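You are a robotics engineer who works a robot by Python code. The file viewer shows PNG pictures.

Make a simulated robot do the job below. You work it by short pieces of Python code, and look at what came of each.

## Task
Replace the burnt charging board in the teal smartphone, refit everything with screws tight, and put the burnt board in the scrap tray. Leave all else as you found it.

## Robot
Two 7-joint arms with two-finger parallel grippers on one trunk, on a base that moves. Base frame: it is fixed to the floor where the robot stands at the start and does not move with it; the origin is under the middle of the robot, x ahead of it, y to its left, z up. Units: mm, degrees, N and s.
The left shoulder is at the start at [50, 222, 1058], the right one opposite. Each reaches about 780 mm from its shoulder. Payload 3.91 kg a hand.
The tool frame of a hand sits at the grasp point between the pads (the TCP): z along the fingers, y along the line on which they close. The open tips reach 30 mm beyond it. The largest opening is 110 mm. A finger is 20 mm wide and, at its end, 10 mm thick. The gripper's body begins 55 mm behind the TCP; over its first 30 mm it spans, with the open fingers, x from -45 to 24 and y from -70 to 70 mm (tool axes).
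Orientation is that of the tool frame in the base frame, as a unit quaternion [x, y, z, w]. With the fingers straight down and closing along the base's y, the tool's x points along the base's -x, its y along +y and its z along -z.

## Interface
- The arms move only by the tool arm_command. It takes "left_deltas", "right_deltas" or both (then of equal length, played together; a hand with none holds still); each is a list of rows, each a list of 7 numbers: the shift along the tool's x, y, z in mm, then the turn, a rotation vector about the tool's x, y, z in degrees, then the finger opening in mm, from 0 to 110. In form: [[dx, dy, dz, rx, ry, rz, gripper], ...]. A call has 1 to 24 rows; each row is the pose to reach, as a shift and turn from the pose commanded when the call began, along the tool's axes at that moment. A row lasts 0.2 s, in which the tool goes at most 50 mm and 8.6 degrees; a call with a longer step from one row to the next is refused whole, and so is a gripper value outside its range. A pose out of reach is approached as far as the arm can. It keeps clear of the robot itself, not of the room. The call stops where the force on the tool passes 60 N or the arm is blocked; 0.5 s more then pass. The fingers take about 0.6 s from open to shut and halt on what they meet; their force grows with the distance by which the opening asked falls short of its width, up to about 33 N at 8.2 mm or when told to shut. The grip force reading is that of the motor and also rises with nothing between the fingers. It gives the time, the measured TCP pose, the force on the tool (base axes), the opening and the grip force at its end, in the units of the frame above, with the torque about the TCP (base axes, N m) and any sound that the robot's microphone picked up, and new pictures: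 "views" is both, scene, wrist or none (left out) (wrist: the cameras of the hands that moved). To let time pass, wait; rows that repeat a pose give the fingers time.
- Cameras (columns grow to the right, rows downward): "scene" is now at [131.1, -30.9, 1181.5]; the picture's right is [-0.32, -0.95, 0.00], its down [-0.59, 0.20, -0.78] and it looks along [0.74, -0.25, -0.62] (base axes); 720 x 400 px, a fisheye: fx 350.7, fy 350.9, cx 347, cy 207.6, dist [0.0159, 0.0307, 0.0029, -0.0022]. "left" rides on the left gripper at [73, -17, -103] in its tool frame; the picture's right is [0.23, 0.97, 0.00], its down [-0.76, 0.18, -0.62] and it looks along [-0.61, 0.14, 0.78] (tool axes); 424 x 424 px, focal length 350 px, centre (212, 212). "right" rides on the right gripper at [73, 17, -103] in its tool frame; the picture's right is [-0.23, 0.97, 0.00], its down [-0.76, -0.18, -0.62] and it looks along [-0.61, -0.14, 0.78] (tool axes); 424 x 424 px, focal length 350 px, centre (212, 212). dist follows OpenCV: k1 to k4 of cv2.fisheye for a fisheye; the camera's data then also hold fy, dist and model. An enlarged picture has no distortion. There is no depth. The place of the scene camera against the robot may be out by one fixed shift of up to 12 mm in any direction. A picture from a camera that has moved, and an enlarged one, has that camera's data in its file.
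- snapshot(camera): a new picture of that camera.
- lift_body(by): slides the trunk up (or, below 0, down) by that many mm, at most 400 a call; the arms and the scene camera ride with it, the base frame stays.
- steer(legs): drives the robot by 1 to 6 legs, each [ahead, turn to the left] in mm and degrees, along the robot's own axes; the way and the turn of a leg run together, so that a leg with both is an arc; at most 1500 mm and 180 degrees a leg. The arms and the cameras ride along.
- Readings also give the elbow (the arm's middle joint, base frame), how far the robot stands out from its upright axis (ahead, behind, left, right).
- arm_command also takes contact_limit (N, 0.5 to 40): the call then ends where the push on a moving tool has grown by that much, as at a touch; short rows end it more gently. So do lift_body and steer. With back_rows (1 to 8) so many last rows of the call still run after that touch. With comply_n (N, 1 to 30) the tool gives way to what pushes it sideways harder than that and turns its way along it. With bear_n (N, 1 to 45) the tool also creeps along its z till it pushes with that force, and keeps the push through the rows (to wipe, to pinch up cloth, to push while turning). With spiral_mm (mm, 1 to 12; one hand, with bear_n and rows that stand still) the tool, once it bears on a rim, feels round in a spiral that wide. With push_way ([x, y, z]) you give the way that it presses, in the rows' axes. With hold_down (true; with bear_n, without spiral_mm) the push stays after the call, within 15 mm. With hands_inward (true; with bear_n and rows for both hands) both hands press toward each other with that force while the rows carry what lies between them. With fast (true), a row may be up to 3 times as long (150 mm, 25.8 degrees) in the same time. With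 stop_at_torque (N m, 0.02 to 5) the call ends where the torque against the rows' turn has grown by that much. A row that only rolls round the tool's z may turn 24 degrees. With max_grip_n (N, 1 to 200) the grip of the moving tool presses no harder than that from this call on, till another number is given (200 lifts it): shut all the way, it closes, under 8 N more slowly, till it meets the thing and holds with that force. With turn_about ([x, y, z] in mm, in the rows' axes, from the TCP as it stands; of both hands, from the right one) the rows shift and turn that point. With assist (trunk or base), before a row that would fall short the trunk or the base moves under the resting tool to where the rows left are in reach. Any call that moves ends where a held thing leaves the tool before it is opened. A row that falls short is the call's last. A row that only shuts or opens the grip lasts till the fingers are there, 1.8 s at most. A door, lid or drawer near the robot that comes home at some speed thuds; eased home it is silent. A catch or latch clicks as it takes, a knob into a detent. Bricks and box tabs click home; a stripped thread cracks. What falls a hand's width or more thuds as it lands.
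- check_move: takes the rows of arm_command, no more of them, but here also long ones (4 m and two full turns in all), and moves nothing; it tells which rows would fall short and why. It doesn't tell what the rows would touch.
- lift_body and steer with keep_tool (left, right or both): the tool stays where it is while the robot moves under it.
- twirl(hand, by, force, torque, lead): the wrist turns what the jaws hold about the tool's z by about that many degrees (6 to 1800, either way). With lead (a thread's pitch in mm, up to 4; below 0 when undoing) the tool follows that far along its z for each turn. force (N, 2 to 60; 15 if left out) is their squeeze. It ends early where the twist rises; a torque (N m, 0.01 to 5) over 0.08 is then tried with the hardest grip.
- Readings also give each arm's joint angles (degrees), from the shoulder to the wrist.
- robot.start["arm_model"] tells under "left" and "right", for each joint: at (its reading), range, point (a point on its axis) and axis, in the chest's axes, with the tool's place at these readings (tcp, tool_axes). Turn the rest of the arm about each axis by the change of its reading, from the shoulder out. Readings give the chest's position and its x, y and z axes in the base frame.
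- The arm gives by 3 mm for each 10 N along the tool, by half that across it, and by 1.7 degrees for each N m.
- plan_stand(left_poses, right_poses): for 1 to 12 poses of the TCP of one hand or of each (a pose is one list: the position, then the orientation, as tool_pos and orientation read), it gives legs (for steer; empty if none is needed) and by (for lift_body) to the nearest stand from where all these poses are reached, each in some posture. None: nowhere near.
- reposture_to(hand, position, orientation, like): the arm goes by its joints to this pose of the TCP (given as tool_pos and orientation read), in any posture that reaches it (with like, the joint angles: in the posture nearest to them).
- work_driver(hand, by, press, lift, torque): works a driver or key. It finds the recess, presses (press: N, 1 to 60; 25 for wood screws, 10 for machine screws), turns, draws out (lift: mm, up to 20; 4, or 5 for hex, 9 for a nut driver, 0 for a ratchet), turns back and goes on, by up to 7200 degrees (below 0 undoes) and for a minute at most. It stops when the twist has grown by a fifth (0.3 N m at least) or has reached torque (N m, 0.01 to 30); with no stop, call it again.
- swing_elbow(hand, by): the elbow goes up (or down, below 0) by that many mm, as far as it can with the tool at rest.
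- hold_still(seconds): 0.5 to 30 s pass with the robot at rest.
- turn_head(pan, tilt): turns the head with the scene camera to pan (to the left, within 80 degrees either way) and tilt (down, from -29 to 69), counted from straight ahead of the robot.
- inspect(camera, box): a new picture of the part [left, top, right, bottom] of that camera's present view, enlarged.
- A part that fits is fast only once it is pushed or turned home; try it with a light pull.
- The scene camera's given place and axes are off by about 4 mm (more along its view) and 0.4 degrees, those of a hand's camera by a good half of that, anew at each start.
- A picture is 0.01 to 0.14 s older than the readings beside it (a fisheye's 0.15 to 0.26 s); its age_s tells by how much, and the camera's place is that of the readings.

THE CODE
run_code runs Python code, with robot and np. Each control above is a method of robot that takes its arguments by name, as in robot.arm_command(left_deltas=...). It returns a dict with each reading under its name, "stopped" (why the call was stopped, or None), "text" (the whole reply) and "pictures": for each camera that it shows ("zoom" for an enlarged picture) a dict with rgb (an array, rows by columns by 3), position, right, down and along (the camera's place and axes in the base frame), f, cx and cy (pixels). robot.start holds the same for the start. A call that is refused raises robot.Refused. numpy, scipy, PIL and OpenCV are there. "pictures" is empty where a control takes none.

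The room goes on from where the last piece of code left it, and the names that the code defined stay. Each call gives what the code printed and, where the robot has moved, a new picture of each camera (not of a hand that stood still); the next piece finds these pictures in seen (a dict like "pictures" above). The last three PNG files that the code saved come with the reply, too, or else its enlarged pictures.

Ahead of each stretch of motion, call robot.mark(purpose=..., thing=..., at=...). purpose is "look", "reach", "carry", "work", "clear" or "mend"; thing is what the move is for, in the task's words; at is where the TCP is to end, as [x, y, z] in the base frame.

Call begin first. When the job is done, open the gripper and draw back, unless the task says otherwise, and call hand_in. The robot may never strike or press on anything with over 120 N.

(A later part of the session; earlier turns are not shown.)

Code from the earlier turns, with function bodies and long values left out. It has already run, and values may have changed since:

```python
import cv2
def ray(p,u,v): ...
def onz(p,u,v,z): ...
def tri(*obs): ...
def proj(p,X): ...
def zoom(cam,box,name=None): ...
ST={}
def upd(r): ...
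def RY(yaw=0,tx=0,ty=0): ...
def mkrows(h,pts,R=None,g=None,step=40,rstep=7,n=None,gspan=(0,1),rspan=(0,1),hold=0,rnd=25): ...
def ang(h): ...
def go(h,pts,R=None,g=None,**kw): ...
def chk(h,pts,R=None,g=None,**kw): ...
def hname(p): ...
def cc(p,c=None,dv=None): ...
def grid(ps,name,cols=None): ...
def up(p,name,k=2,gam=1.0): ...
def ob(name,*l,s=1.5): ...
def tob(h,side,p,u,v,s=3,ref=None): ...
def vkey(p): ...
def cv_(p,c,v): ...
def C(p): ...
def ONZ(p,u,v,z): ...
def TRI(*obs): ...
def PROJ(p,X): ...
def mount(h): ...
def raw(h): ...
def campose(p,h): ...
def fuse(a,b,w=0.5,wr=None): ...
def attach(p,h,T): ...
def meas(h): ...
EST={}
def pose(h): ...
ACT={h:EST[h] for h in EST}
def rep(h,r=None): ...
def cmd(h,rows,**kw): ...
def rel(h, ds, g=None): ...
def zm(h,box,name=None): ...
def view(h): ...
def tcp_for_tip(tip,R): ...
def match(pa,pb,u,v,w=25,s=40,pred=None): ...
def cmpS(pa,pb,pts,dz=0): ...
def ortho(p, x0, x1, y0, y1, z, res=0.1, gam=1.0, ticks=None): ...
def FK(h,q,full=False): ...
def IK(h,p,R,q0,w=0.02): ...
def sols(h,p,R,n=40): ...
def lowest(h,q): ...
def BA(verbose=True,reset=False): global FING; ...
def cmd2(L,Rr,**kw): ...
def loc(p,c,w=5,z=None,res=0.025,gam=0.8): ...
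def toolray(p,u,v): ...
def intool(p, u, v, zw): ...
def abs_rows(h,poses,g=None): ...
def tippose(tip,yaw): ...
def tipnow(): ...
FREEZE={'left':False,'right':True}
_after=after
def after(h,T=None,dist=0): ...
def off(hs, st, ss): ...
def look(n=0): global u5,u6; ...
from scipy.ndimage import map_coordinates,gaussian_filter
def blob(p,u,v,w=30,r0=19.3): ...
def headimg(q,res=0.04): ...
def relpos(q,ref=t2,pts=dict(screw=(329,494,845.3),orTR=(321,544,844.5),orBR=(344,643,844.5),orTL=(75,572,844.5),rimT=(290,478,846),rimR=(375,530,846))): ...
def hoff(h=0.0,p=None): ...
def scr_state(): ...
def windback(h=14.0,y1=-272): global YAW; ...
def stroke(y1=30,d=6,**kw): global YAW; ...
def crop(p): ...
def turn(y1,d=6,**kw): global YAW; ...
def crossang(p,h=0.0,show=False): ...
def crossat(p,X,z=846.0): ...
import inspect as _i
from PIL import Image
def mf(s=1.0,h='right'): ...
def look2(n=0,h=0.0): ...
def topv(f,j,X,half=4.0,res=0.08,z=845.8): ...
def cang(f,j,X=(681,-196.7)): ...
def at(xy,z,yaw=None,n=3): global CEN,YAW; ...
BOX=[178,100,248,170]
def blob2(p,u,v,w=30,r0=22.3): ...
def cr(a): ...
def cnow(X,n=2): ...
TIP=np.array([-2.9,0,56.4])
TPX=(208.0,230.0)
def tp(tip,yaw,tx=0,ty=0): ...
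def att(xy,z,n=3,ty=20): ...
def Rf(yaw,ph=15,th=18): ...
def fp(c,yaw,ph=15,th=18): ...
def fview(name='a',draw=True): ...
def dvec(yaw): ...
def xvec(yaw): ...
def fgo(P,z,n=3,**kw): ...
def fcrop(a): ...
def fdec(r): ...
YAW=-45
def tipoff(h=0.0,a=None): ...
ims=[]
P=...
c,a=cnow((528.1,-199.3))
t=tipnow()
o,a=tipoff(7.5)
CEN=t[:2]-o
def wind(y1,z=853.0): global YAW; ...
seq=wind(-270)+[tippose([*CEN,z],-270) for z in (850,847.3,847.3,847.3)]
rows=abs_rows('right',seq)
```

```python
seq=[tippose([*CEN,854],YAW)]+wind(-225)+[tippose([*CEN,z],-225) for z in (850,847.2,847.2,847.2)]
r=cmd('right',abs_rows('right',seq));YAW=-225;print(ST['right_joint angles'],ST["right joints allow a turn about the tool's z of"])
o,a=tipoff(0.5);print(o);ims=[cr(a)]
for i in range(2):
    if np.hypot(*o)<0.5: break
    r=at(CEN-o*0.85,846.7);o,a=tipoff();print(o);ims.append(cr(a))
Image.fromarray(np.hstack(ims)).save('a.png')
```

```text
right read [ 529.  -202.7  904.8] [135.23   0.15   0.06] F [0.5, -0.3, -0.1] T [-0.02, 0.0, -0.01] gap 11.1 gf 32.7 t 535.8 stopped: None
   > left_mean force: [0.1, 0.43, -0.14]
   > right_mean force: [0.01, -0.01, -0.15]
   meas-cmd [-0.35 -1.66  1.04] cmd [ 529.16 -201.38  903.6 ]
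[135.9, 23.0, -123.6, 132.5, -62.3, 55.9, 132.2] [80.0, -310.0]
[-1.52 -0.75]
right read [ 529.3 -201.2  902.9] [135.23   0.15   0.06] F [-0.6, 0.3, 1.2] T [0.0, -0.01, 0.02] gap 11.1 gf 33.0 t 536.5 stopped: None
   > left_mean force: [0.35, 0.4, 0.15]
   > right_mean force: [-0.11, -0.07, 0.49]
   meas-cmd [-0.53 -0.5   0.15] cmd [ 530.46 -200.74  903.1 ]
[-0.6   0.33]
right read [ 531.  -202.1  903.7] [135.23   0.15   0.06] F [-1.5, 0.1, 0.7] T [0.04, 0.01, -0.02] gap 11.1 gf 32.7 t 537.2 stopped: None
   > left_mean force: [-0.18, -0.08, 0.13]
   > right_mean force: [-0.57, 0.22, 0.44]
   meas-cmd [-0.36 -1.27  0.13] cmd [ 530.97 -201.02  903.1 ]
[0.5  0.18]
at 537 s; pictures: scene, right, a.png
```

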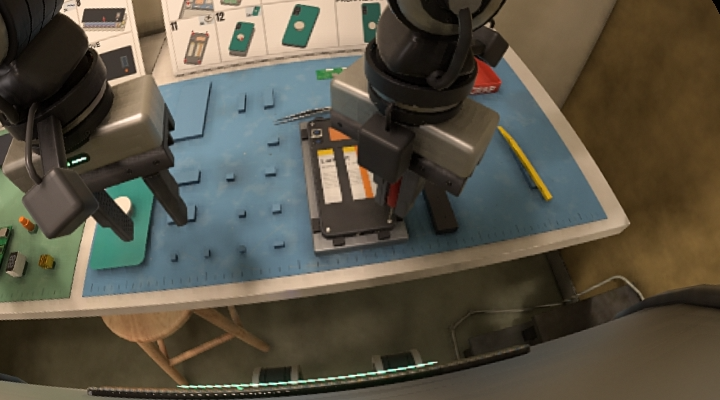

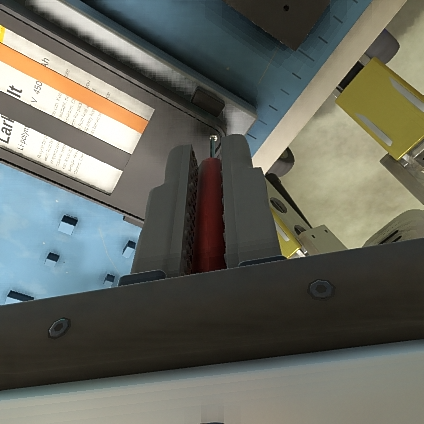

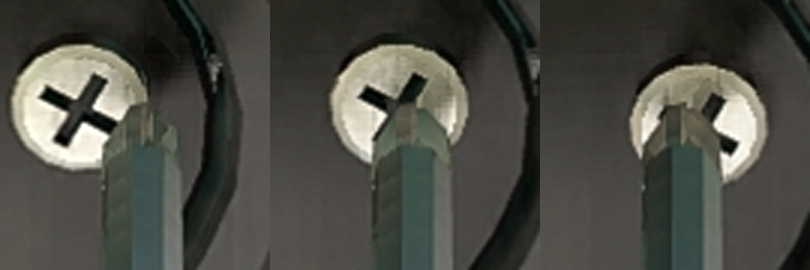

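```python
ims=[]
r=at(CEN+[-0.9,-1.0],836,n=3);F=np.array(r['right_mean force']);o,a=tipoff();print('   off',o)
r=at(CEN+[-0.6,-1.0]+F[:2]/4,826,n=3);F=np.array(r['right_mean force']);o,a=tipoff();print('   off',o);ims.append(cr(a))
def seg(y1,z,d=(0,0)):
    global YAW,CEN
    C1=CEN+d;s=np.sign(y1-YAW);n=int(np.ceil((abs(y1-YAW)-6)/19))
    seq=[tippose([*C1,z],y) for y in np.linspace(YAW+s*6,y1,n+1)]
    r=cmd('right',abs_rows('right',seq));YAW=y1;CEN=C1;return r
t0=ST['clock']
for y in (-190,-130,-70,-10,45):
    d=np.clip(-o*0.7+F[:2]/6,-1,1)
    r=seg(y,826,d);F=np.array(r['right_ft_force']);o,a=tipoff();print('   off',o,r.get('heard'));ims.append(cr(a))
    if r['stopped'] or np.hypot(*o)>1.9: break
print(ST['clock']-t0)
Image.fromarray(np.hstack(ims)).save('a.png')
```

```text
right read [ 530.6 -202.2  903.3] [135.33   0.29  -0.49] F [0.7, -1.9, 28.5] T [-0.14, 0.08, 0.0] gap 11.1 gf 32.5 t 537.9 stopped: None
   > left_mean force: [-0.12, -0.02, 0.45]
   > right_mean force: [-0.07, -2.74, 26.9]
   meas-cmd [ 0.61 -0.11 11.23] cmd [ 530.07 -202.02  892.4 ]
   off [0.55 0.1 ]
right read [ 530.2 -201.6  904.1] [135.22   0.87  -0.6 ] F [-2.2, -2.3, 54.1] T [0.07, 0.22, 0.02] gap 11.1 gf 33.0 t 538.6 stopped: None
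   > left_mean force: [-0.24, 0.31, -0.2]
   > right_mean force: [-2.51, -2.03, 53.61]
   meas-cmd [ 1.14  1.33 21.08] cmd [ 529.45 -203.71  882.4 ]
   off [0.65 0.13]
right read [ 530.7 -200.3  903.4] [169.44   0.5   -0.85] F [-0.5, -2.3, 51.5] T [-0.03, 0.13, -0.14] gap 11.1 gf 32.7 t 539.6 stopped: None
   meas-cmd [ 1.6   2.03 20.32] cmd [ 529.38 -202.58  882.4 ]
   off [0.93 0.53] None
right read [ 529.4 -197.5  902.6] [-130.31    0.59   -0.99] F [1.1, 0.0, 50.5] T [-0.07, -0.04, -0.16] gap 11.1 gf 33.3 t 540.8 stopped: None
   meas-cmd [ 1.29  2.84 20.29] cmd [ 527.66 -200.61  882.4 ]
   off [0.28 0.2 ] None
right read [ 525.9 -196.8  902.2] [-70.22   0.7   -1.19] F [1.0, 0.5, 47.2] T [-0.07, -0.11, -0.13] gap 11.1 gf 32.5 t 542.0 stopped: None
   meas-cmd [ 1.59  3.13 20.26] cmd [ 524.79 -200.25  882.4 ]
   off [ 0.2 -0.2] None
right read [ 524.4 -198.6  903.2] [-10.34   0.92  -1.23] F [-2.1, 0.5, 49.9] T [0.04, -0.06, -0.16] gap 11.2 gf 33.1 t 543.2 stopped: None
   meas-cmd [ 1.53  2.65 20.58] cmd [ 522.96 -202.25  882.4 ]
   off [0.35 0.  ] None
right read [ 523.5 -203.2  902.8] [44.55  0.63 -1.23] F [-1.1, -1.9, 49.9] T [0.01, -0.1, -0.17] gap 11.2 gf 33.4 t 544.4 stopped: None
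   meas-cmd [ 0.78  1.97 20.74] cmd [ 523.17 -204.72  882.4 ]
   off [-0.42  0.38] None
5.7999999999999545
at 544 s; pictures: scene, right, a.png
```

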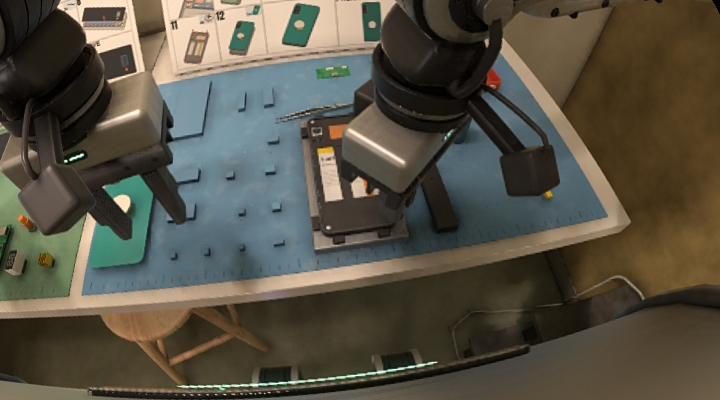

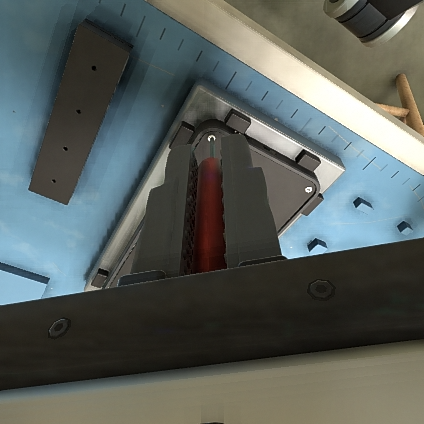

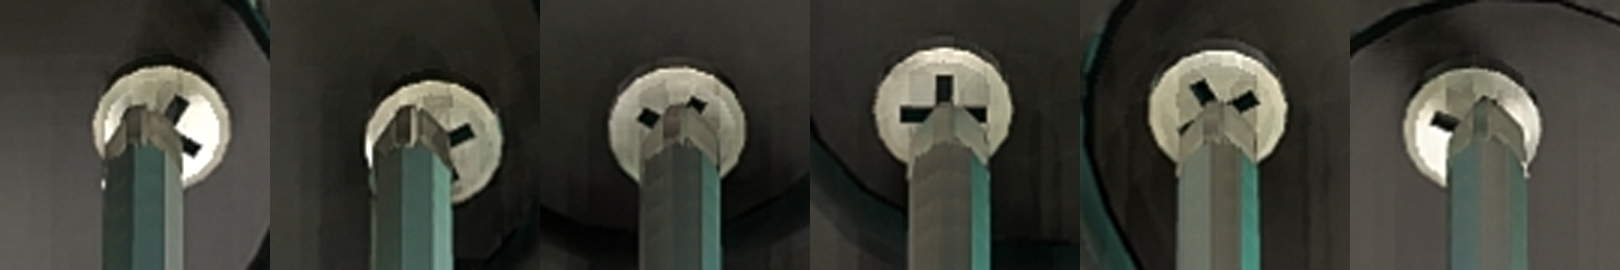

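```python
r=mf(0.5)
r=cmd('right',abs_rows('right',[tippose([CEN[0]+dx,CEN[1]+dy,z],YAW) for dx,dy,z in ((0.5,0.8,833),(1,1.6,840),(1.5,2.4,846),(1.5,2.4,851),(1.5,2.4,854),(1.5,2.4,854))]))
c,a=cnow((528.1,-199.3));print(c);up(a,'a',2)
```

```text
mean [-1.18, -1.66, 49.3] [-0.6, -1.6, 49.2] [0.02, -0.11, 0.03] [523.5, -203.1, 902.8] None
right read [ 524.1 -203.1  910.6] [44.92 -0.11 -0.04] F [0.1, -0.4, -0.1] T [-0.03, -0.02, 0.01] gap 11.2 gf 33.1 t 546.9 stopped: None
   meas-cmd [ 0.39 -0.49 -0.29] est [ 524.76 -202.43  910.33] [44.96 -0.04 -0.01]
[6.61 6.6 ]
at 547 s; pictures: scene, right, a.png
```

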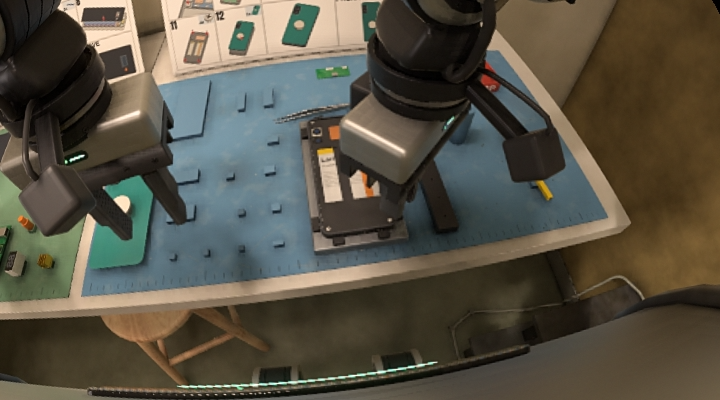

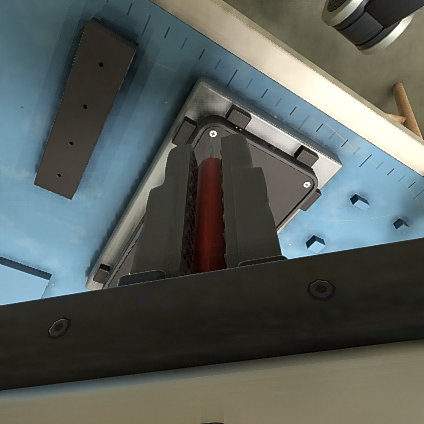

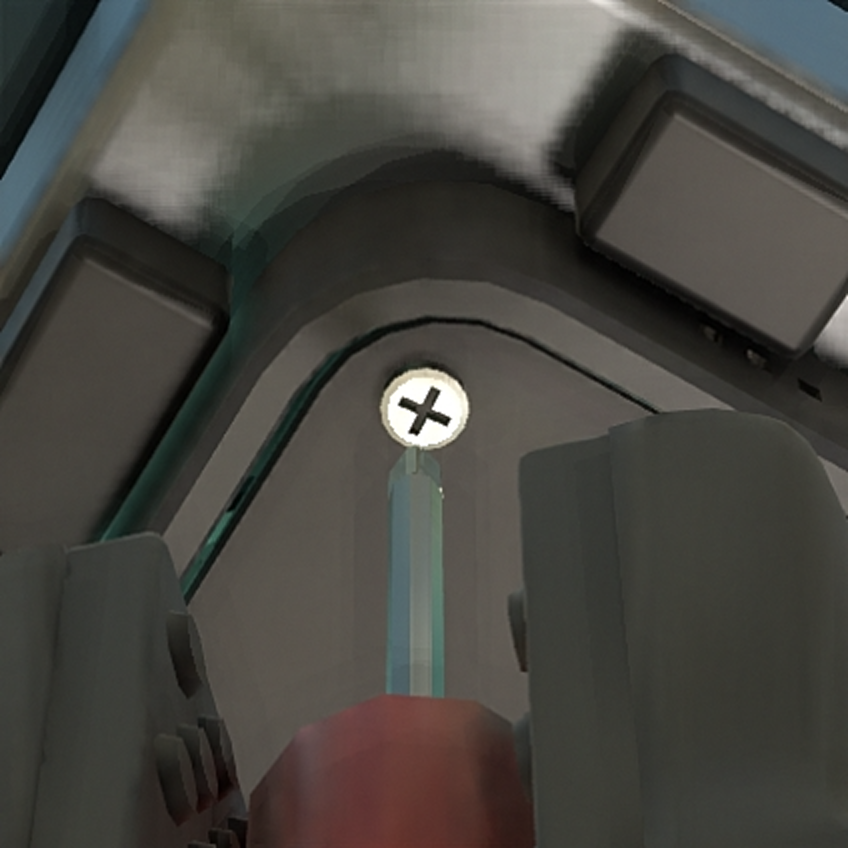

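```python
HARD={'left':False,'right':True};VERB=False
def after(h,T=None,dist=0):
    if T is not None and FREEZE[h] and (dist<15 or HARD[h]):
        m=meas(h);EST[h]=T;F=np.linalg.norm(ST[h+'_ft_force']);ACT[h]=T if F<2 else m
        if VERB: print('   meas-cmd',m[0]-T[0],'cmd',T[0])
        return
    _after(h,T,dist)
import io,contextlib
def quiet(f,*a,**k):
    with contextlib.redirect_stdout(io.StringIO()): return f(*a,**k)
t=tipnow();o,a=tipoff(7.3);print(t,o);C0=t[:2]-o   # unloaded centre at yaw 45
def fullstroke(zp=826.5,y0=-225,y1=45,X=(528.1,-199.3)):
    global CEN,YAW,C0,ims
    CEN=C0.copy()
    seq=[tippose([*CEN,851],YAW)]+wind(y0,851)+[tippose([*(CEN+DW),z],y0) for z in (848.5,846.9,846.9,846.9)]
    r=quiet(cmd,'right',abs_rows('right',seq));YAW=y0;CEN=CEN+DW
    o,a=tipoff(0.2);log=['land %s'%np.round(o,1)]
    for i in range(2):
        if np.hypot(*o)<0.9: break
        r=quiet(at,CEN-o*0.85,846.8);o,a=tipoff();log.append('%s'%np.round(o,1))
    Cl=CEN-o;k=(846.7-zp)/20.7
    CEN=Cl+np.array([-2.0,-2.9])*k
    r=quiet(cmd,'right',abs_rows('right',[tippose([*(Cl+(CEN-Cl)*s),846.7+(zp-846.7)*s],YAW) for s in (0.15,0.5,0.85,1,1)]));F=np.array(r['right_ft_force']);o,a=tipoff();log.append('F%s'%F)
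    for y in np.linspace(y0,y1,4)[1:]:
        d=np.clip(-o*0.7+F[:2]/6,-1,1)
        r=quiet(seg,y,zp,d);F=np.array(r['right_ft_force']);o,a=tipoff();log.append('%s Fz%.0f T%.2f %s'%(np.round(o,1),F[2],r['right_torque'][2],r.get('heard') or ''))
        if r['stopped'] or np.hypot(*o)>2.0: log.append('ABORT %s'%r['stopped']);break
    ok=not log[-1].startswith('ABORT');im1=cr(a)
    Cu=CEN+np.array([2.0,2.9])*k
    r=quiet(cmd,'right',abs_rows('right',[tippose([*(CEN+(Cu-CEN)*s),z],YAW) for s,z in ((0.3,zp+7),(0.7,840),(1,846),(1,850),(1,853),(1,853))]));CEN=Cu
    c,a=cnow(X,1);o,_=tipoff(6.3,a);C0=CEN-o
    print(' | '.join(log),'=> cross',c,'t',ST['clock']);ims.append(np.vstack([im1,cv2.resize(a['rgb'][150:260,152:262],(270,270),interpolation=cv2.INTER_CUBIC)]));return ok
DW=np.array([0.8,-0.3]);ims=[]
for i in range(2):
    if not fullstroke(): break
Image.fromarray(np.hstack(ims)).save('a.png')
```

```text
[ 526.82 -200.42  853.93] [-0.82 -0.97]
land [ 0.2 -0.4] | F[ 1.7 -6.8 59.2] | [ 0.2 -0.2] Fz52 T-0.10  | [ 0.5 -0.1] Fz51 T-0.20  | [-0.3  0.2] Fz50 T-0.07  => cross [7.93] t 558.7
land [ 0.  -0.1] | F[-0.9 -5.4 56.2] | [ 0.5 -0. ] Fz54 T-0.17  | [0.2 0.4] Fz51 T-0.09  | [-0.3  0.2] Fz51 T-0.11  => cross [-19.68] t 570.3
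at 570 s; pictures: scene, a.png
```

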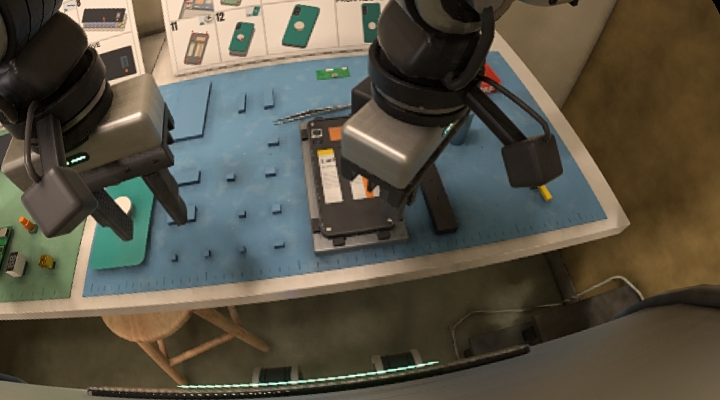

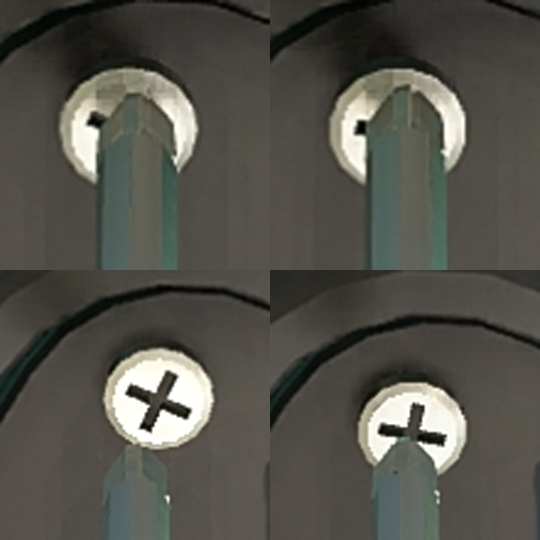

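```python
TIP=np.array([-2.5,0,56.4]);TPX=(207.0,224.5)
src=_i.getsource(fullstroke).replace("(1,850),(1,853),(1,853)","(1,852),(1,857),(1,857)").replace("tipoff(6.3,a)","tipoff(10.3,a)").replace("[-2.0,-2.9]","[-2.0,-3.5]").replace("[2.0,2.9]","[2.0,3.5]").replace("zp=826.5","zp=827.5")
exec(src)
t=tipnow();o,a=tipoff(6.3);C0=t[:2]-o;print(t,o)
ims=[]
for i in range(2):
    if not fullstroke(): break
Image.fromarray(np.hstack(ims)).save('a.png')
```

```text
[ 527.51 -200.66  853.  ] [-1.7  -1.37]
land [1.6 0.2] | [ 0.2 -0.1] | F[-1.1 -2.5 57.2] | [0.1 0.1] Fz53 T-0.10  | [0.  0.2] Fz47 T-0.11  | [-0.1  0. ] Fz50 T-0.10  => cross [14.42] t 582.6
land [0.8 0.4] | F[-1.4  0.  52.3] | [-0.2  0.7] Fz51 T-0.10  | [-0.6 -0.3] Fz48 T-0.03  | [ 0.4 -0.6] Fz52 T-0.06  => cross [12.28] t 594.3
at 594 s; pictures: scene, right, a.png
```

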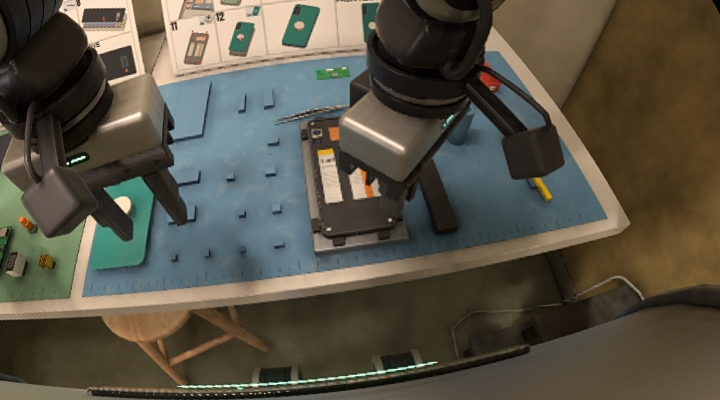

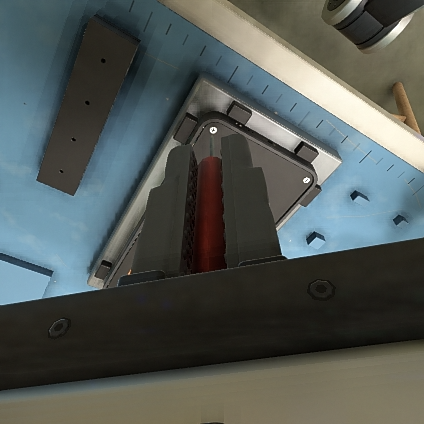

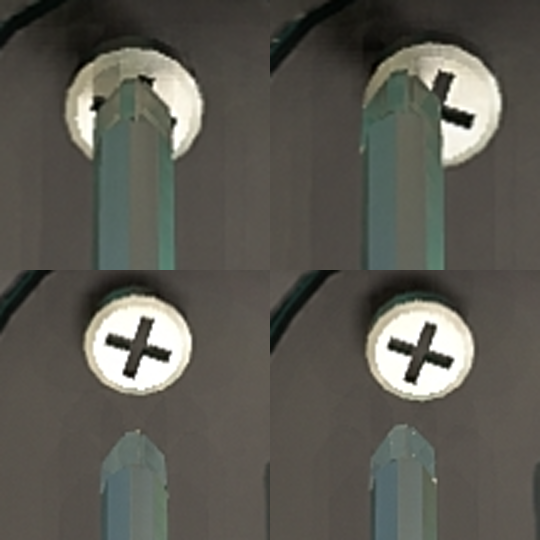

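```python
a=zm('right',BOX);b=zm('scene',[370,200,410,240])
grid([cv2.resize((255*(a['rgb']/255.)**0.7).astype(np.uint8),(848,848),interpolation=cv2.INTER_CUBIC),cv2.resize(b['rgb'],(848,848))],'a')
```

```text
at 594 s; pictures: a.png
```

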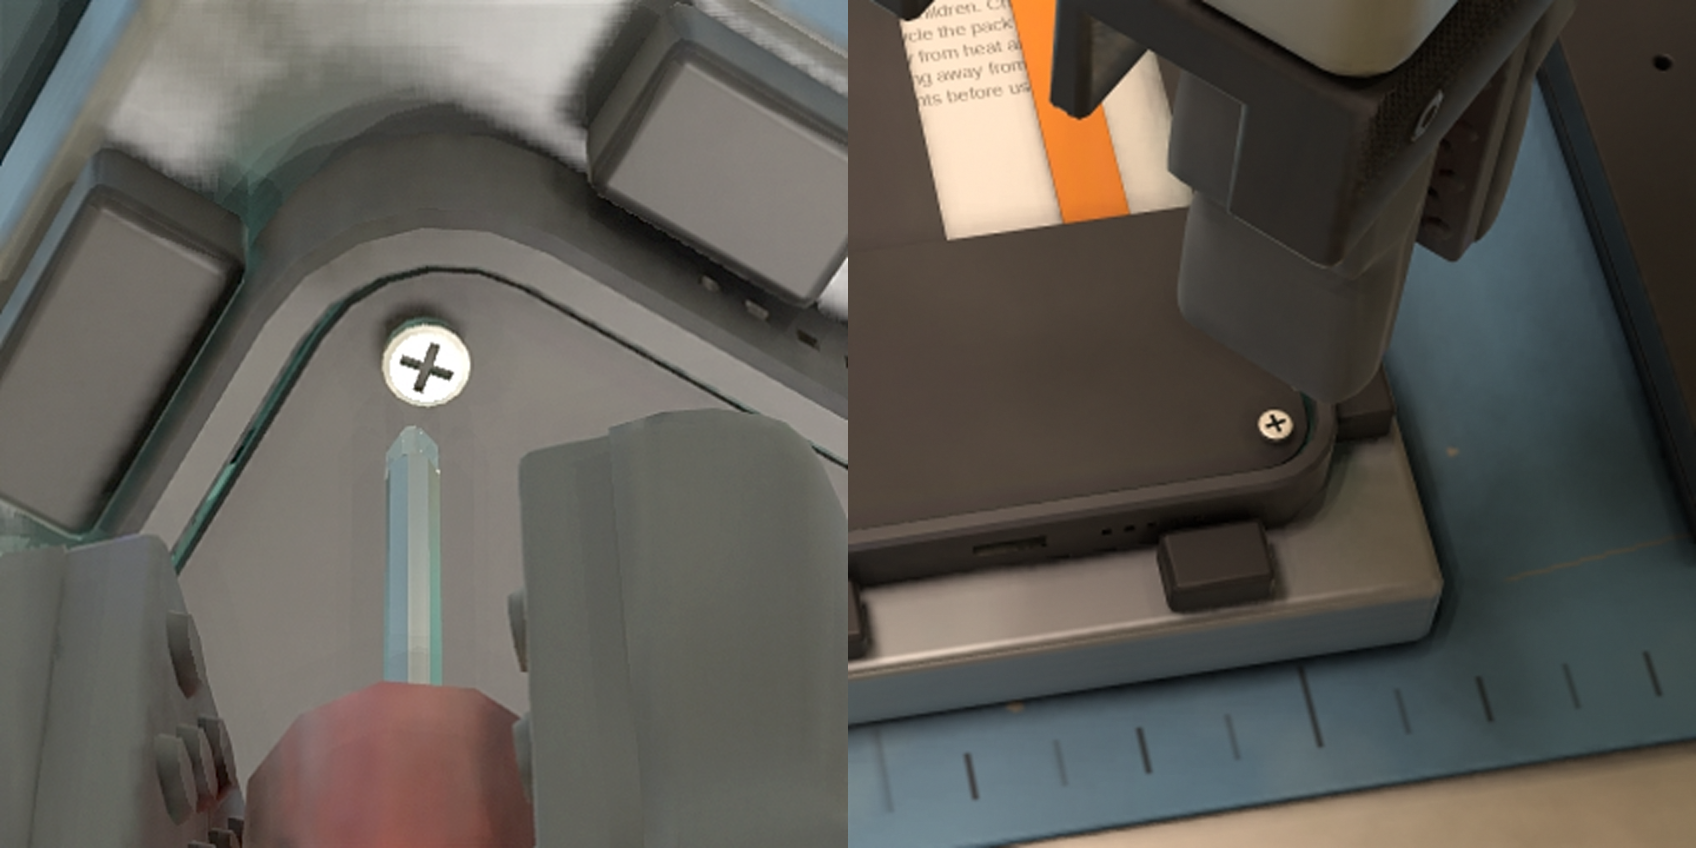

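```python
TIP=np.array([-2.0,0,56.4]);TPX=(206.5,217.5)
t=tipnow();o,a=tipoff(9.7);C0=t[:2]-o;print(t,o)
ZT=847.3
CEN=C0.copy();y0=-225
seq=[tippose([*CEN,853],YAW)]+wind(y0,852)+[tippose([*(CEN+DW),z],y0) for z in (849.5,ZT+0.2,ZT+0.2,ZT+0.2)]
r=cmd('right',abs_rows('right',seq));YAW=y0;CEN=CEN+DW
o,a=tipoff(0.2);print(o);ims=[cr(a)]
if np.hypot(*o)>0.8: r=at(CEN-o*0.85,ZT);o,a=tipoff();print(o)
r=at(CEN-o+[-0.6,-1.0],ZT-6,n=2);F=np.array(r['right_ft_force']);o,a=tipoff();ims.append(cr(a))
for y in (-165,-65,45):
    r=seg(y,ZT-6,np.clip(-o*0.7,-1,1));o,a=tipoff();print('   off',o,r.get('heard'));ims.append(cr(a))
Image.fromarray(np.hstack(ims)).save('a.png')
```

```text
[ 527.84 -200.44  857.  ] [-0.92 -1.27]
right read [ 531.2 -199.9  904.4] [135.33   0.19   0.17] F [0.6, 0.0, 0.1] T [-0.03, -0.02, -0.03] gap 11.2 gf 32.9 t 598.8 stopped: None
   > left_mean force: [-0.34, 0.02, -0.04]
   > right_mean force: [-0.09, 0.01, -0.37]
[0.98 0.8 ]
right read [ 530.4 -200.6  903.9] [135.33   0.19   0.17] F [0.4, -0.2, -0.8] T [-0.04, -0.02, 0.01] gap 11.2 gf 32.9 t 599.5 stopped: None
   > left_mean force: [0.32, -0.29, -0.39]
   > right_mean force: [0.16, 0.06, 0.28]
[-0.47  0.05]
right read [ 530.3 -201.2  903.1] [135.23   0.21  -0.09] F [-0.6, 0.7, 11.7] T [0.03, 0.03, 0.03] gap 11.2 gf 32.6 t 600.0 stopped: None
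right read [ 529.3 -199.9  902.8] [-165.3     0.38   -0.3 ] F [-0.4, 1.6, 13.2] T [0.05, 0.03, -0.01] gap 11.2 gf 32.7 t 601.3 stopped: None
   off [ 0.03 -0.1 ] None
right read [ 528.2 -199.3  904. ] [-65.09   0.45  -0.15] F [-0.5, 1.8, 13.0] T [0.07, 0.0, 0.0] gap 11.2 gf 32.7 t 603.0 stopped: None
   off [0.25 0.08] None
right read [ 527.1 -201.   902.7] [44.92  0.    0.  ] F [-1.4, 0.5, 12.9] T [0.04, 0.02, 0.01] gap 11.2 gf 32.8 t 605.0 stopped: None
   off [0.03 0.2 ] None
at 605 s; pictures: scene, right, a.png
```

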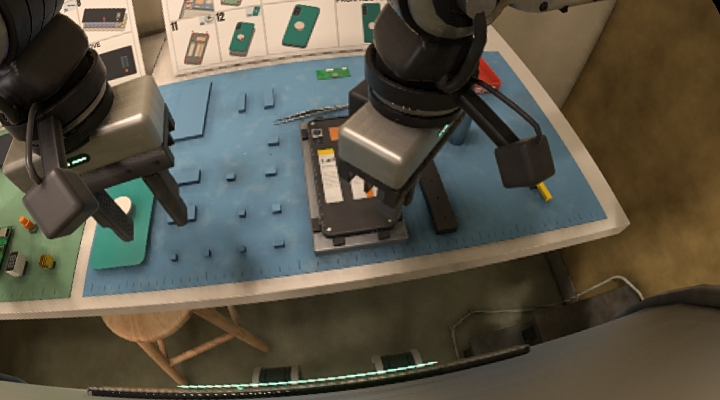

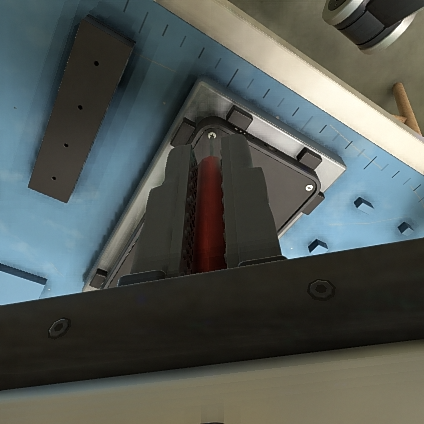

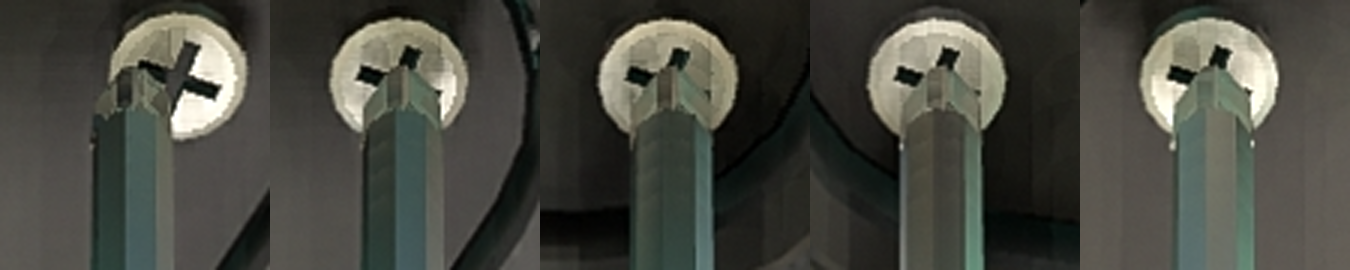

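```python
def lightstroke(y0=-225,y1=72,d=3.5,tol=0.8,segs=1):
    # starts with the tip on or over the head; CEN = unloaded centre command at the present yaw
    global CEN,YAW,ZT
    s=np.sign(y1-y0);log=[]
    z=tipnow()[2];seq=[tippose([*CEN,zz],YAW) for zz in (ZT,ZT+3.5) if zz>z]+[tippose([*CEN,ZT+4],YAW)]*(z>ZT+3.4)
    if abs(y0-YAW)>6: seq+=wind(y0,ZT+4)
    CEN=CEN+DW*s;seq+=[tippose([*CEN,zz],y0) for zz in (ZT+2,ZT+0.3,ZT+0.3)]
    r=quiet(cmd,'right',abs_rows('right',seq));YAW=y0
    o,a=tipoff(0.3);log.append('land %s Fz %.1f'%(np.round(o,1),r['right_ft_force'][2]));im0=cr(a)
    for i in range(2):
        if np.hypot(*o)<tol: break
        r=quiet(at,CEN-o*0.85,ZT+0.2);o,a=tipoff(0.2);log.append('%s'%np.round(o,1))
    CEN=CEN-o*0.7;L=np.array([-0.1,-0.15])*d
    seq=[tippose([*(CEN+L*0.5),ZT-d*0.5],YAW),tippose([*(CEN+L),ZT-d],YAW+s*5)]
    n=int(np.ceil((abs(y1-y0)-5)/21));C1=CEN-DW*s
    seq+=[tippose([*(CEN+(C1-CEN)*k+L),ZT-d+s*PITCH*k*abs(y1-y0)/360],y0+s*5+(y1-y0-s*5)*k) for k in np.arange(1,n+1)/n]
    r=quiet(cmd,'right',abs_rows('right',seq));YAW=y1;CEN=C1;ZT+=s*PITCH*abs(y1-y0)/360
    F=np.array(r['right_ft_force']);o,a=tipoff();log.append('end %s F %s Tz %.2f z %.1f ZT %.1f %s %s'%(np.round(o,1),F,r['right_torque'][2],r['right_tool_pos'][2]-56.4,ZT,r.get('heard') or '',r['stopped'] or ''))
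    CEN=CEN-o*0.5+F[:2]/6
    print(' | '.join(log),'t',ST['clock']);ims.append(np.vstack([im0,cr(a)]));return r,o,a
def cr(a): return cv2.resize(a['rgb'][160:270,152:262],(270,270),interpolation=cv2.INTER_CUBIC)
PITCH=0.35;ZT=847.4;CEN=CEN+[0.6,1.0];DW=np.array([0.3,-0.6]);ims=[]
for i in range(2): r,o,a=lightstroke()
Image.fromarray(np.hstack(ims)).save('a.png');b=zm('scene',[370,200,410,240],'b')
```

```text
Traceback (most recent call last):
  File "code170", line 23, in <module>
    for i in range(2): r,o,a=lightstroke()
                             ~~~~~~~~~~~^^
  File "code170", line 5, in lightstroke
    z=tipnow()[2];seq=[tippose([*CEN,zz],YAW) for zz in (ZT,ZT+3.5) if zz>z]+[tippose([*CEN,ZT+4],YAW)]*(z>ZT+3.4)
                                                                             ~~~~~~~~~~~~~~~~~~~~~~~~~~^^~~~~~~~~~
TypeError: can't multiply sequence by non-int of type 'numpy.bool'
at 605 s; pictures: none, as the robot has not moved
```

```python
def lightstroke(y0=-225,y1=72,d=3.5,tol=0.8):
    global CEN,YAW,ZT
    s=np.sign(y1-y0);log=[]
    z=tipnow()[2];seq=[tippose([*CEN,zz],YAW) for zz in (ZT,ZT+3.5) if zz>z] or [tippose([*CEN,ZT+4],YAW)]
    if abs(y0-YAW)>6: seq+=wind(y0,ZT+4);CEN=CEN+DW*s
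    seq+=[tippose([*CEN,zz],y0) for zz in (ZT+2,ZT+0.3,ZT+0.3)]
    r=quiet(cmd,'right',abs_rows('right',seq));YAW=y0
    o,a=tipoff(0.3);log.append('land %s Fz %.1f'%(np.round(o,1),r['right_ft_force'][2]));im0=cr(a)
    for i in range(2):
        if np.hypot(*o)<tol: break
        r=quiet(at,CEN-o*0.85,ZT+0.2);o,a=tipoff(0.2);log.append('%s'%np.round(o,1))
    CEN=CEN-o*0.7;L=np.array([-0.1,-0.15])*d
    seq=[tippose([*(CEN+L*0.5),ZT-d*0.5],YAW),tippose([*(CEN+L),ZT-d],YAW+s*5)]
    n=int(np.ceil((abs(y1-y0)-5)/21));C1=CEN-DW*s
    seq+=[tippose([*(CEN+(C1-CEN)*k+L),ZT-d+s*PITCH*k*abs(y1-y0)/360],y0+s*5+(y1-y0-s*5)*k) for k in np.arange(1,n+1)/n]
    r=quiet(cmd,'right',abs_rows('right',seq));YAW=y1;CEN=C1;ZT+=s*PITCH*abs(y1-y0)/360
    F=np.array(r['right_ft_force']);o,a=tipoff();log.append('end %s F %s Tz %.2f z %.1f ZT %.1f %s %s'%(np.round(o,1),F,r['right_torque'][2],r['right_tool_pos'][2]-56.4,ZT,r.get('heard') or '',r['stopped'] or ''))
    CEN=CEN-o*0.5+F[:2]/6
    print(' | '.join(log),'t',ST['clock']);ims.append(np.vstack([im0,cr(a)]));return r,o,a
for i in range(2): r,o,a=lightstroke()
Image.fromarray(np.hstack(ims)).save('a.png');b=zm('scene',[370,200,410,240],'b')
```

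```text
land [ 0.9 -1.5] Fz -0.1 | [0.3 0.6] | end [0.3 0.1] F [ 0.8 -0.6  7.4] Tz 0.02 z 848.2 ZT 847.7   t 613.4
land [0.5 0.1] Fz 1.3 | end [ 0.1 -0. ] F [-0.6 -2.  10.3] Tz 0.01 z 849.3 ZT 848.0   t 621.5
at 622 s; pictures: scene, right, a.png, b.png
```

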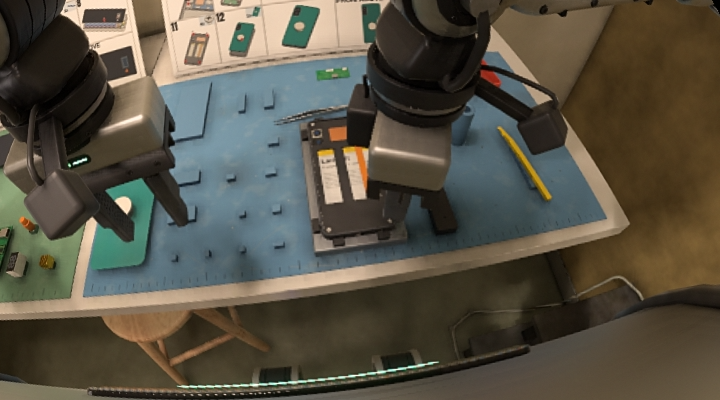

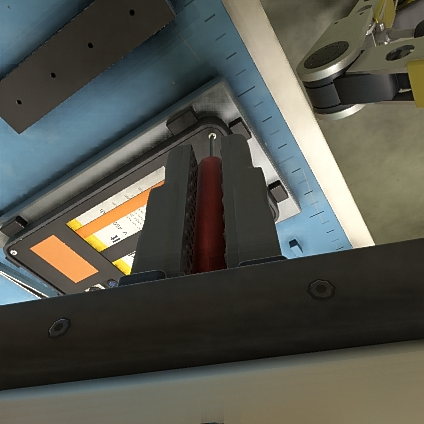

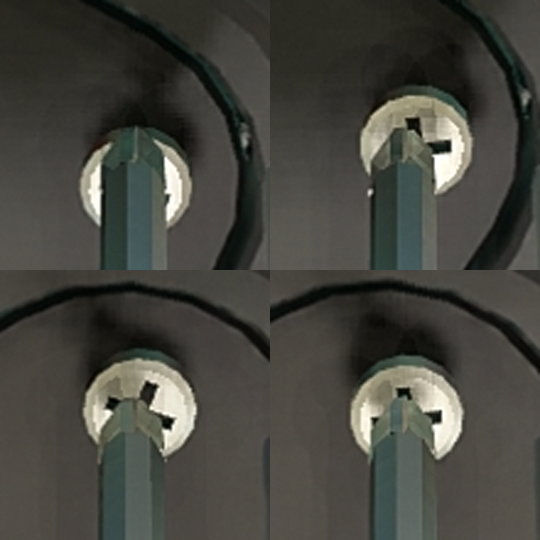

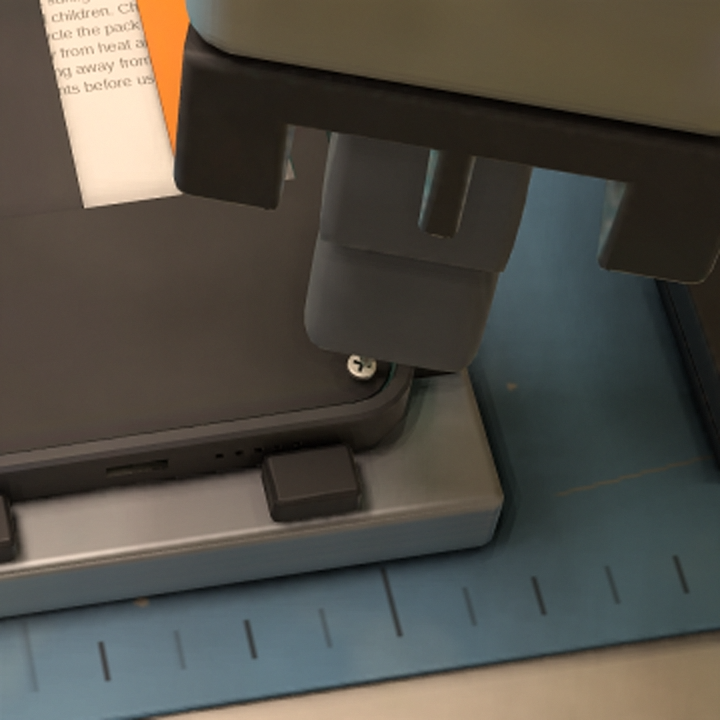

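```python
def lift(h=5.5):
    r=quiet(cmd,'right',abs_rows('right',[tippose([*CEN,z],YAW) for z in (ZT,ZT+h*0.6,ZT+h,ZT+h)]));a=zm('right',BOX)
    return r,a
ZT=848.3;ims=[];L2=[]
r,a=lift();L2.append(cr(a))
for i in range(2):
    r,o,a=lightstroke(d=2.5);r,a=lift();print(r.get('heard'));L2.append(cr(a))
    if r.get('heard'): break
grid([np.hstack(ims),np.vstack([np.hstack(L2),np.hstack(L2)*0])],'a');b=zm('scene',[370,200,410,240],'b')
```

```text
land [-0.3 -0.7] Fz -1.1 | end [-0.3  0.4] F [-0.5  0.8  3.9] Tz -0.01 z 848.1 ZT 848.6   t 630.8
None
land [ 0.3 -0.2] Fz -0.6 | end [-0.1  0.3] F [-0.5 -0.7  5.9] Tz 0.00 z 847.2 ZT 848.9   t 639.8
None
at 641 s; pictures: scene, right, a.png, b.png
```

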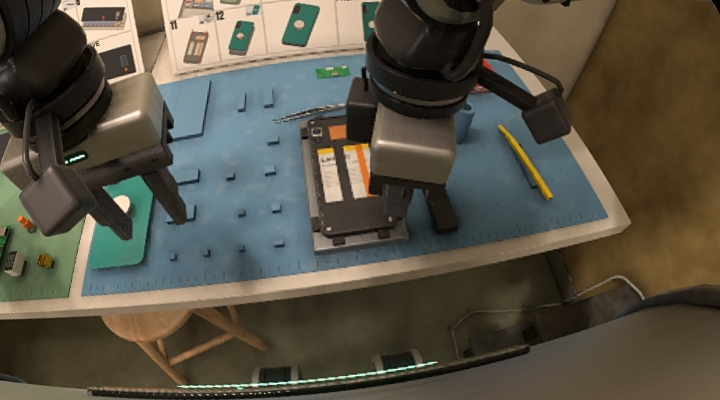

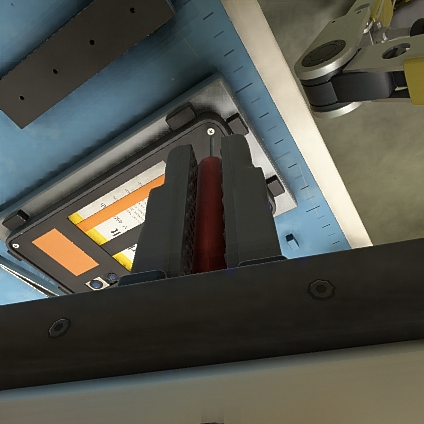

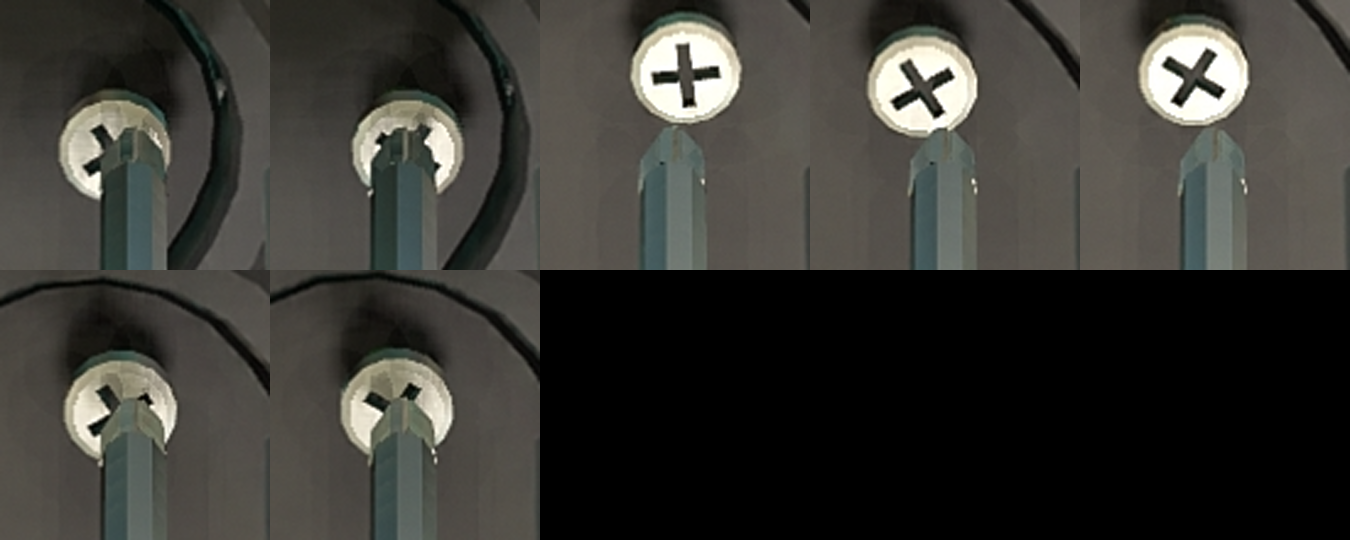

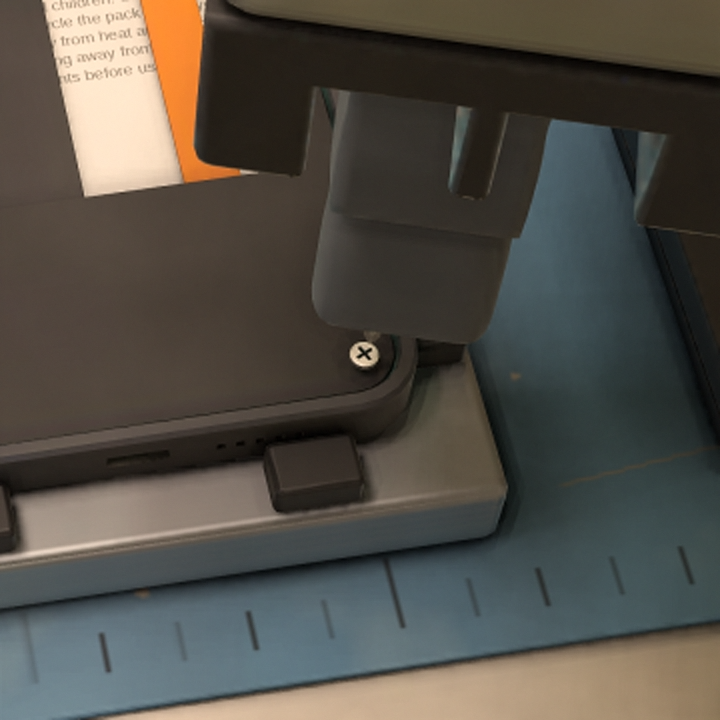

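```python
def headpos(a,X,z=846.5,half=14,res=0.08):
    q=cc(a);n=int(2*half/res);gx,gy=np.meshgrid(np.linspace(half,-half,n),np.linspace(half,-half,n),indexing='ij')
    D=np.stack([X[0]+gx,X[1]+gy,np.full_like(gx,z)],-1)-q['position'];w=D@q['along']
    U=(q['cx']+q['f']*(D@q['right'])/w).astype(np.float32);V=(q['cy']+q['f']*(D@q['down'])/w).astype(np.float32)
    g=cv2.remap(cv2.cvtColor(a['rgb'],cv2.COLOR_RGB2GRAY),U,V,cv2.INTER_CUBIC).astype(np.float32)
    ok=(V<TPX[1]-8)&(U>2)&(U<422)&(V>2)&~((U>255)&(V>198))
    c=n//2;w=int(5/res);sub=g[c-w:c+w,c-w:c+w]*ok[c-w:c+w,c-w:c+w];m=(sub>0.5*(np.percentile(sub,97)+np.percentile(sub,50))).astype(np.uint8);m=cv2.morphologyEx(m,cv2.MORPH_CLOSE,np.ones((11,11),np.uint8))
    ct=max(cv2.findContours(m,cv2.RETR_EXTERNAL,cv2.CHAIN_APPROX_NONE)[0],key=cv2.contourArea);(x,y),ax,_=cv2.fitEllipse(ct);x+=c-w;y+=c-w
    yy,xx=np.mgrid[:n,:n];ok&=np.hypot(xx-x,yy-y)>3.3/res
    dirv=np.array([*X])-q['position'][:2];tn=np.linalg.norm(dirv)/(q['position'][2]-z)
    return dict(g=g,ok=ok,xy=np.array([x,y]),res=res,dir=dirv/np.linalg.norm(dirv),tn=tn)
def rise(h0,h1):
    from scipy.optimize import minimize
    def f(g): 
        g=np.log(g+10);return gaussian_filter(g,1.5)-gaussian_filter(g,6)
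    A=f(h0['g']);B=f(h1['g']);from scipy.ndimage import binary_erosion
    m=binary_erosion(h0['ok']&h1['ok'],iterations=10);yy,xx=np.nonzero(m);d0=h1['xy']-h0['xy']
    cost=lambda d:-np.corrcoef(A[yy,xx],map_coordinates(B,[yy+d[1],xx+d[0]],order=1))[0,1]
    st=min([d0+np.array([i,j]) for i in range(-16,17,4) for j in range(-16,17,4)],key=cost)
    s=minimize(cost,st,method='Nelder-Mead',options=dict(xatol=0.02));d=(d0-s.x)*h0['res'];v=np.array([-d[1],-d[0]])
    return round(v@h0['dir']/h0['tn'],2),round(float(np.cross(np.r_[h0['dir'],0],np.r_[v,0])[2]),2),round(-s.fun,2)
XNR=(528.1,-199.3);h0=headpos(a,XNR);ims=[];L2=[cr(a)]
for i in range(2):
    r,o,a=lightstroke(d=2.5);r,a=lift(6.5);h1=headpos(a,XNR);rs=rise(h0,h1);h0=h1;print(r.get('heard'),rs);L2.append(cr(a))
    if r.get('heard') or rs[0]<0.12: break
grid([np.hstack(ims),np.vstack([np.hstack(L2),np.hstack(L2)*0])],'a');b=zm('scene',[370,200,410,240],'b')
```

```text
land [ 0.1 -0.9] Fz 0.0 | [0.1 0. ] | end [-0.5 -0. ] F [-0.5 -0.8  5.3] Tz 0.00 z 849.4 ZT 849.2   t 649.3
None (np.float64(0.19), -0.06, np.float64(0.88))
land [0.4 0.6] Fz -0.4 | end [-0.3 -0.2] F [-1.2  0.3  3.7] Tz 0.00 z 847.5 ZT 849.5   t 658.1
None (np.float64(-0.75), 0.09, np.float64(0.95))
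at 659 s; pictures: scene, a.png, b.png
```

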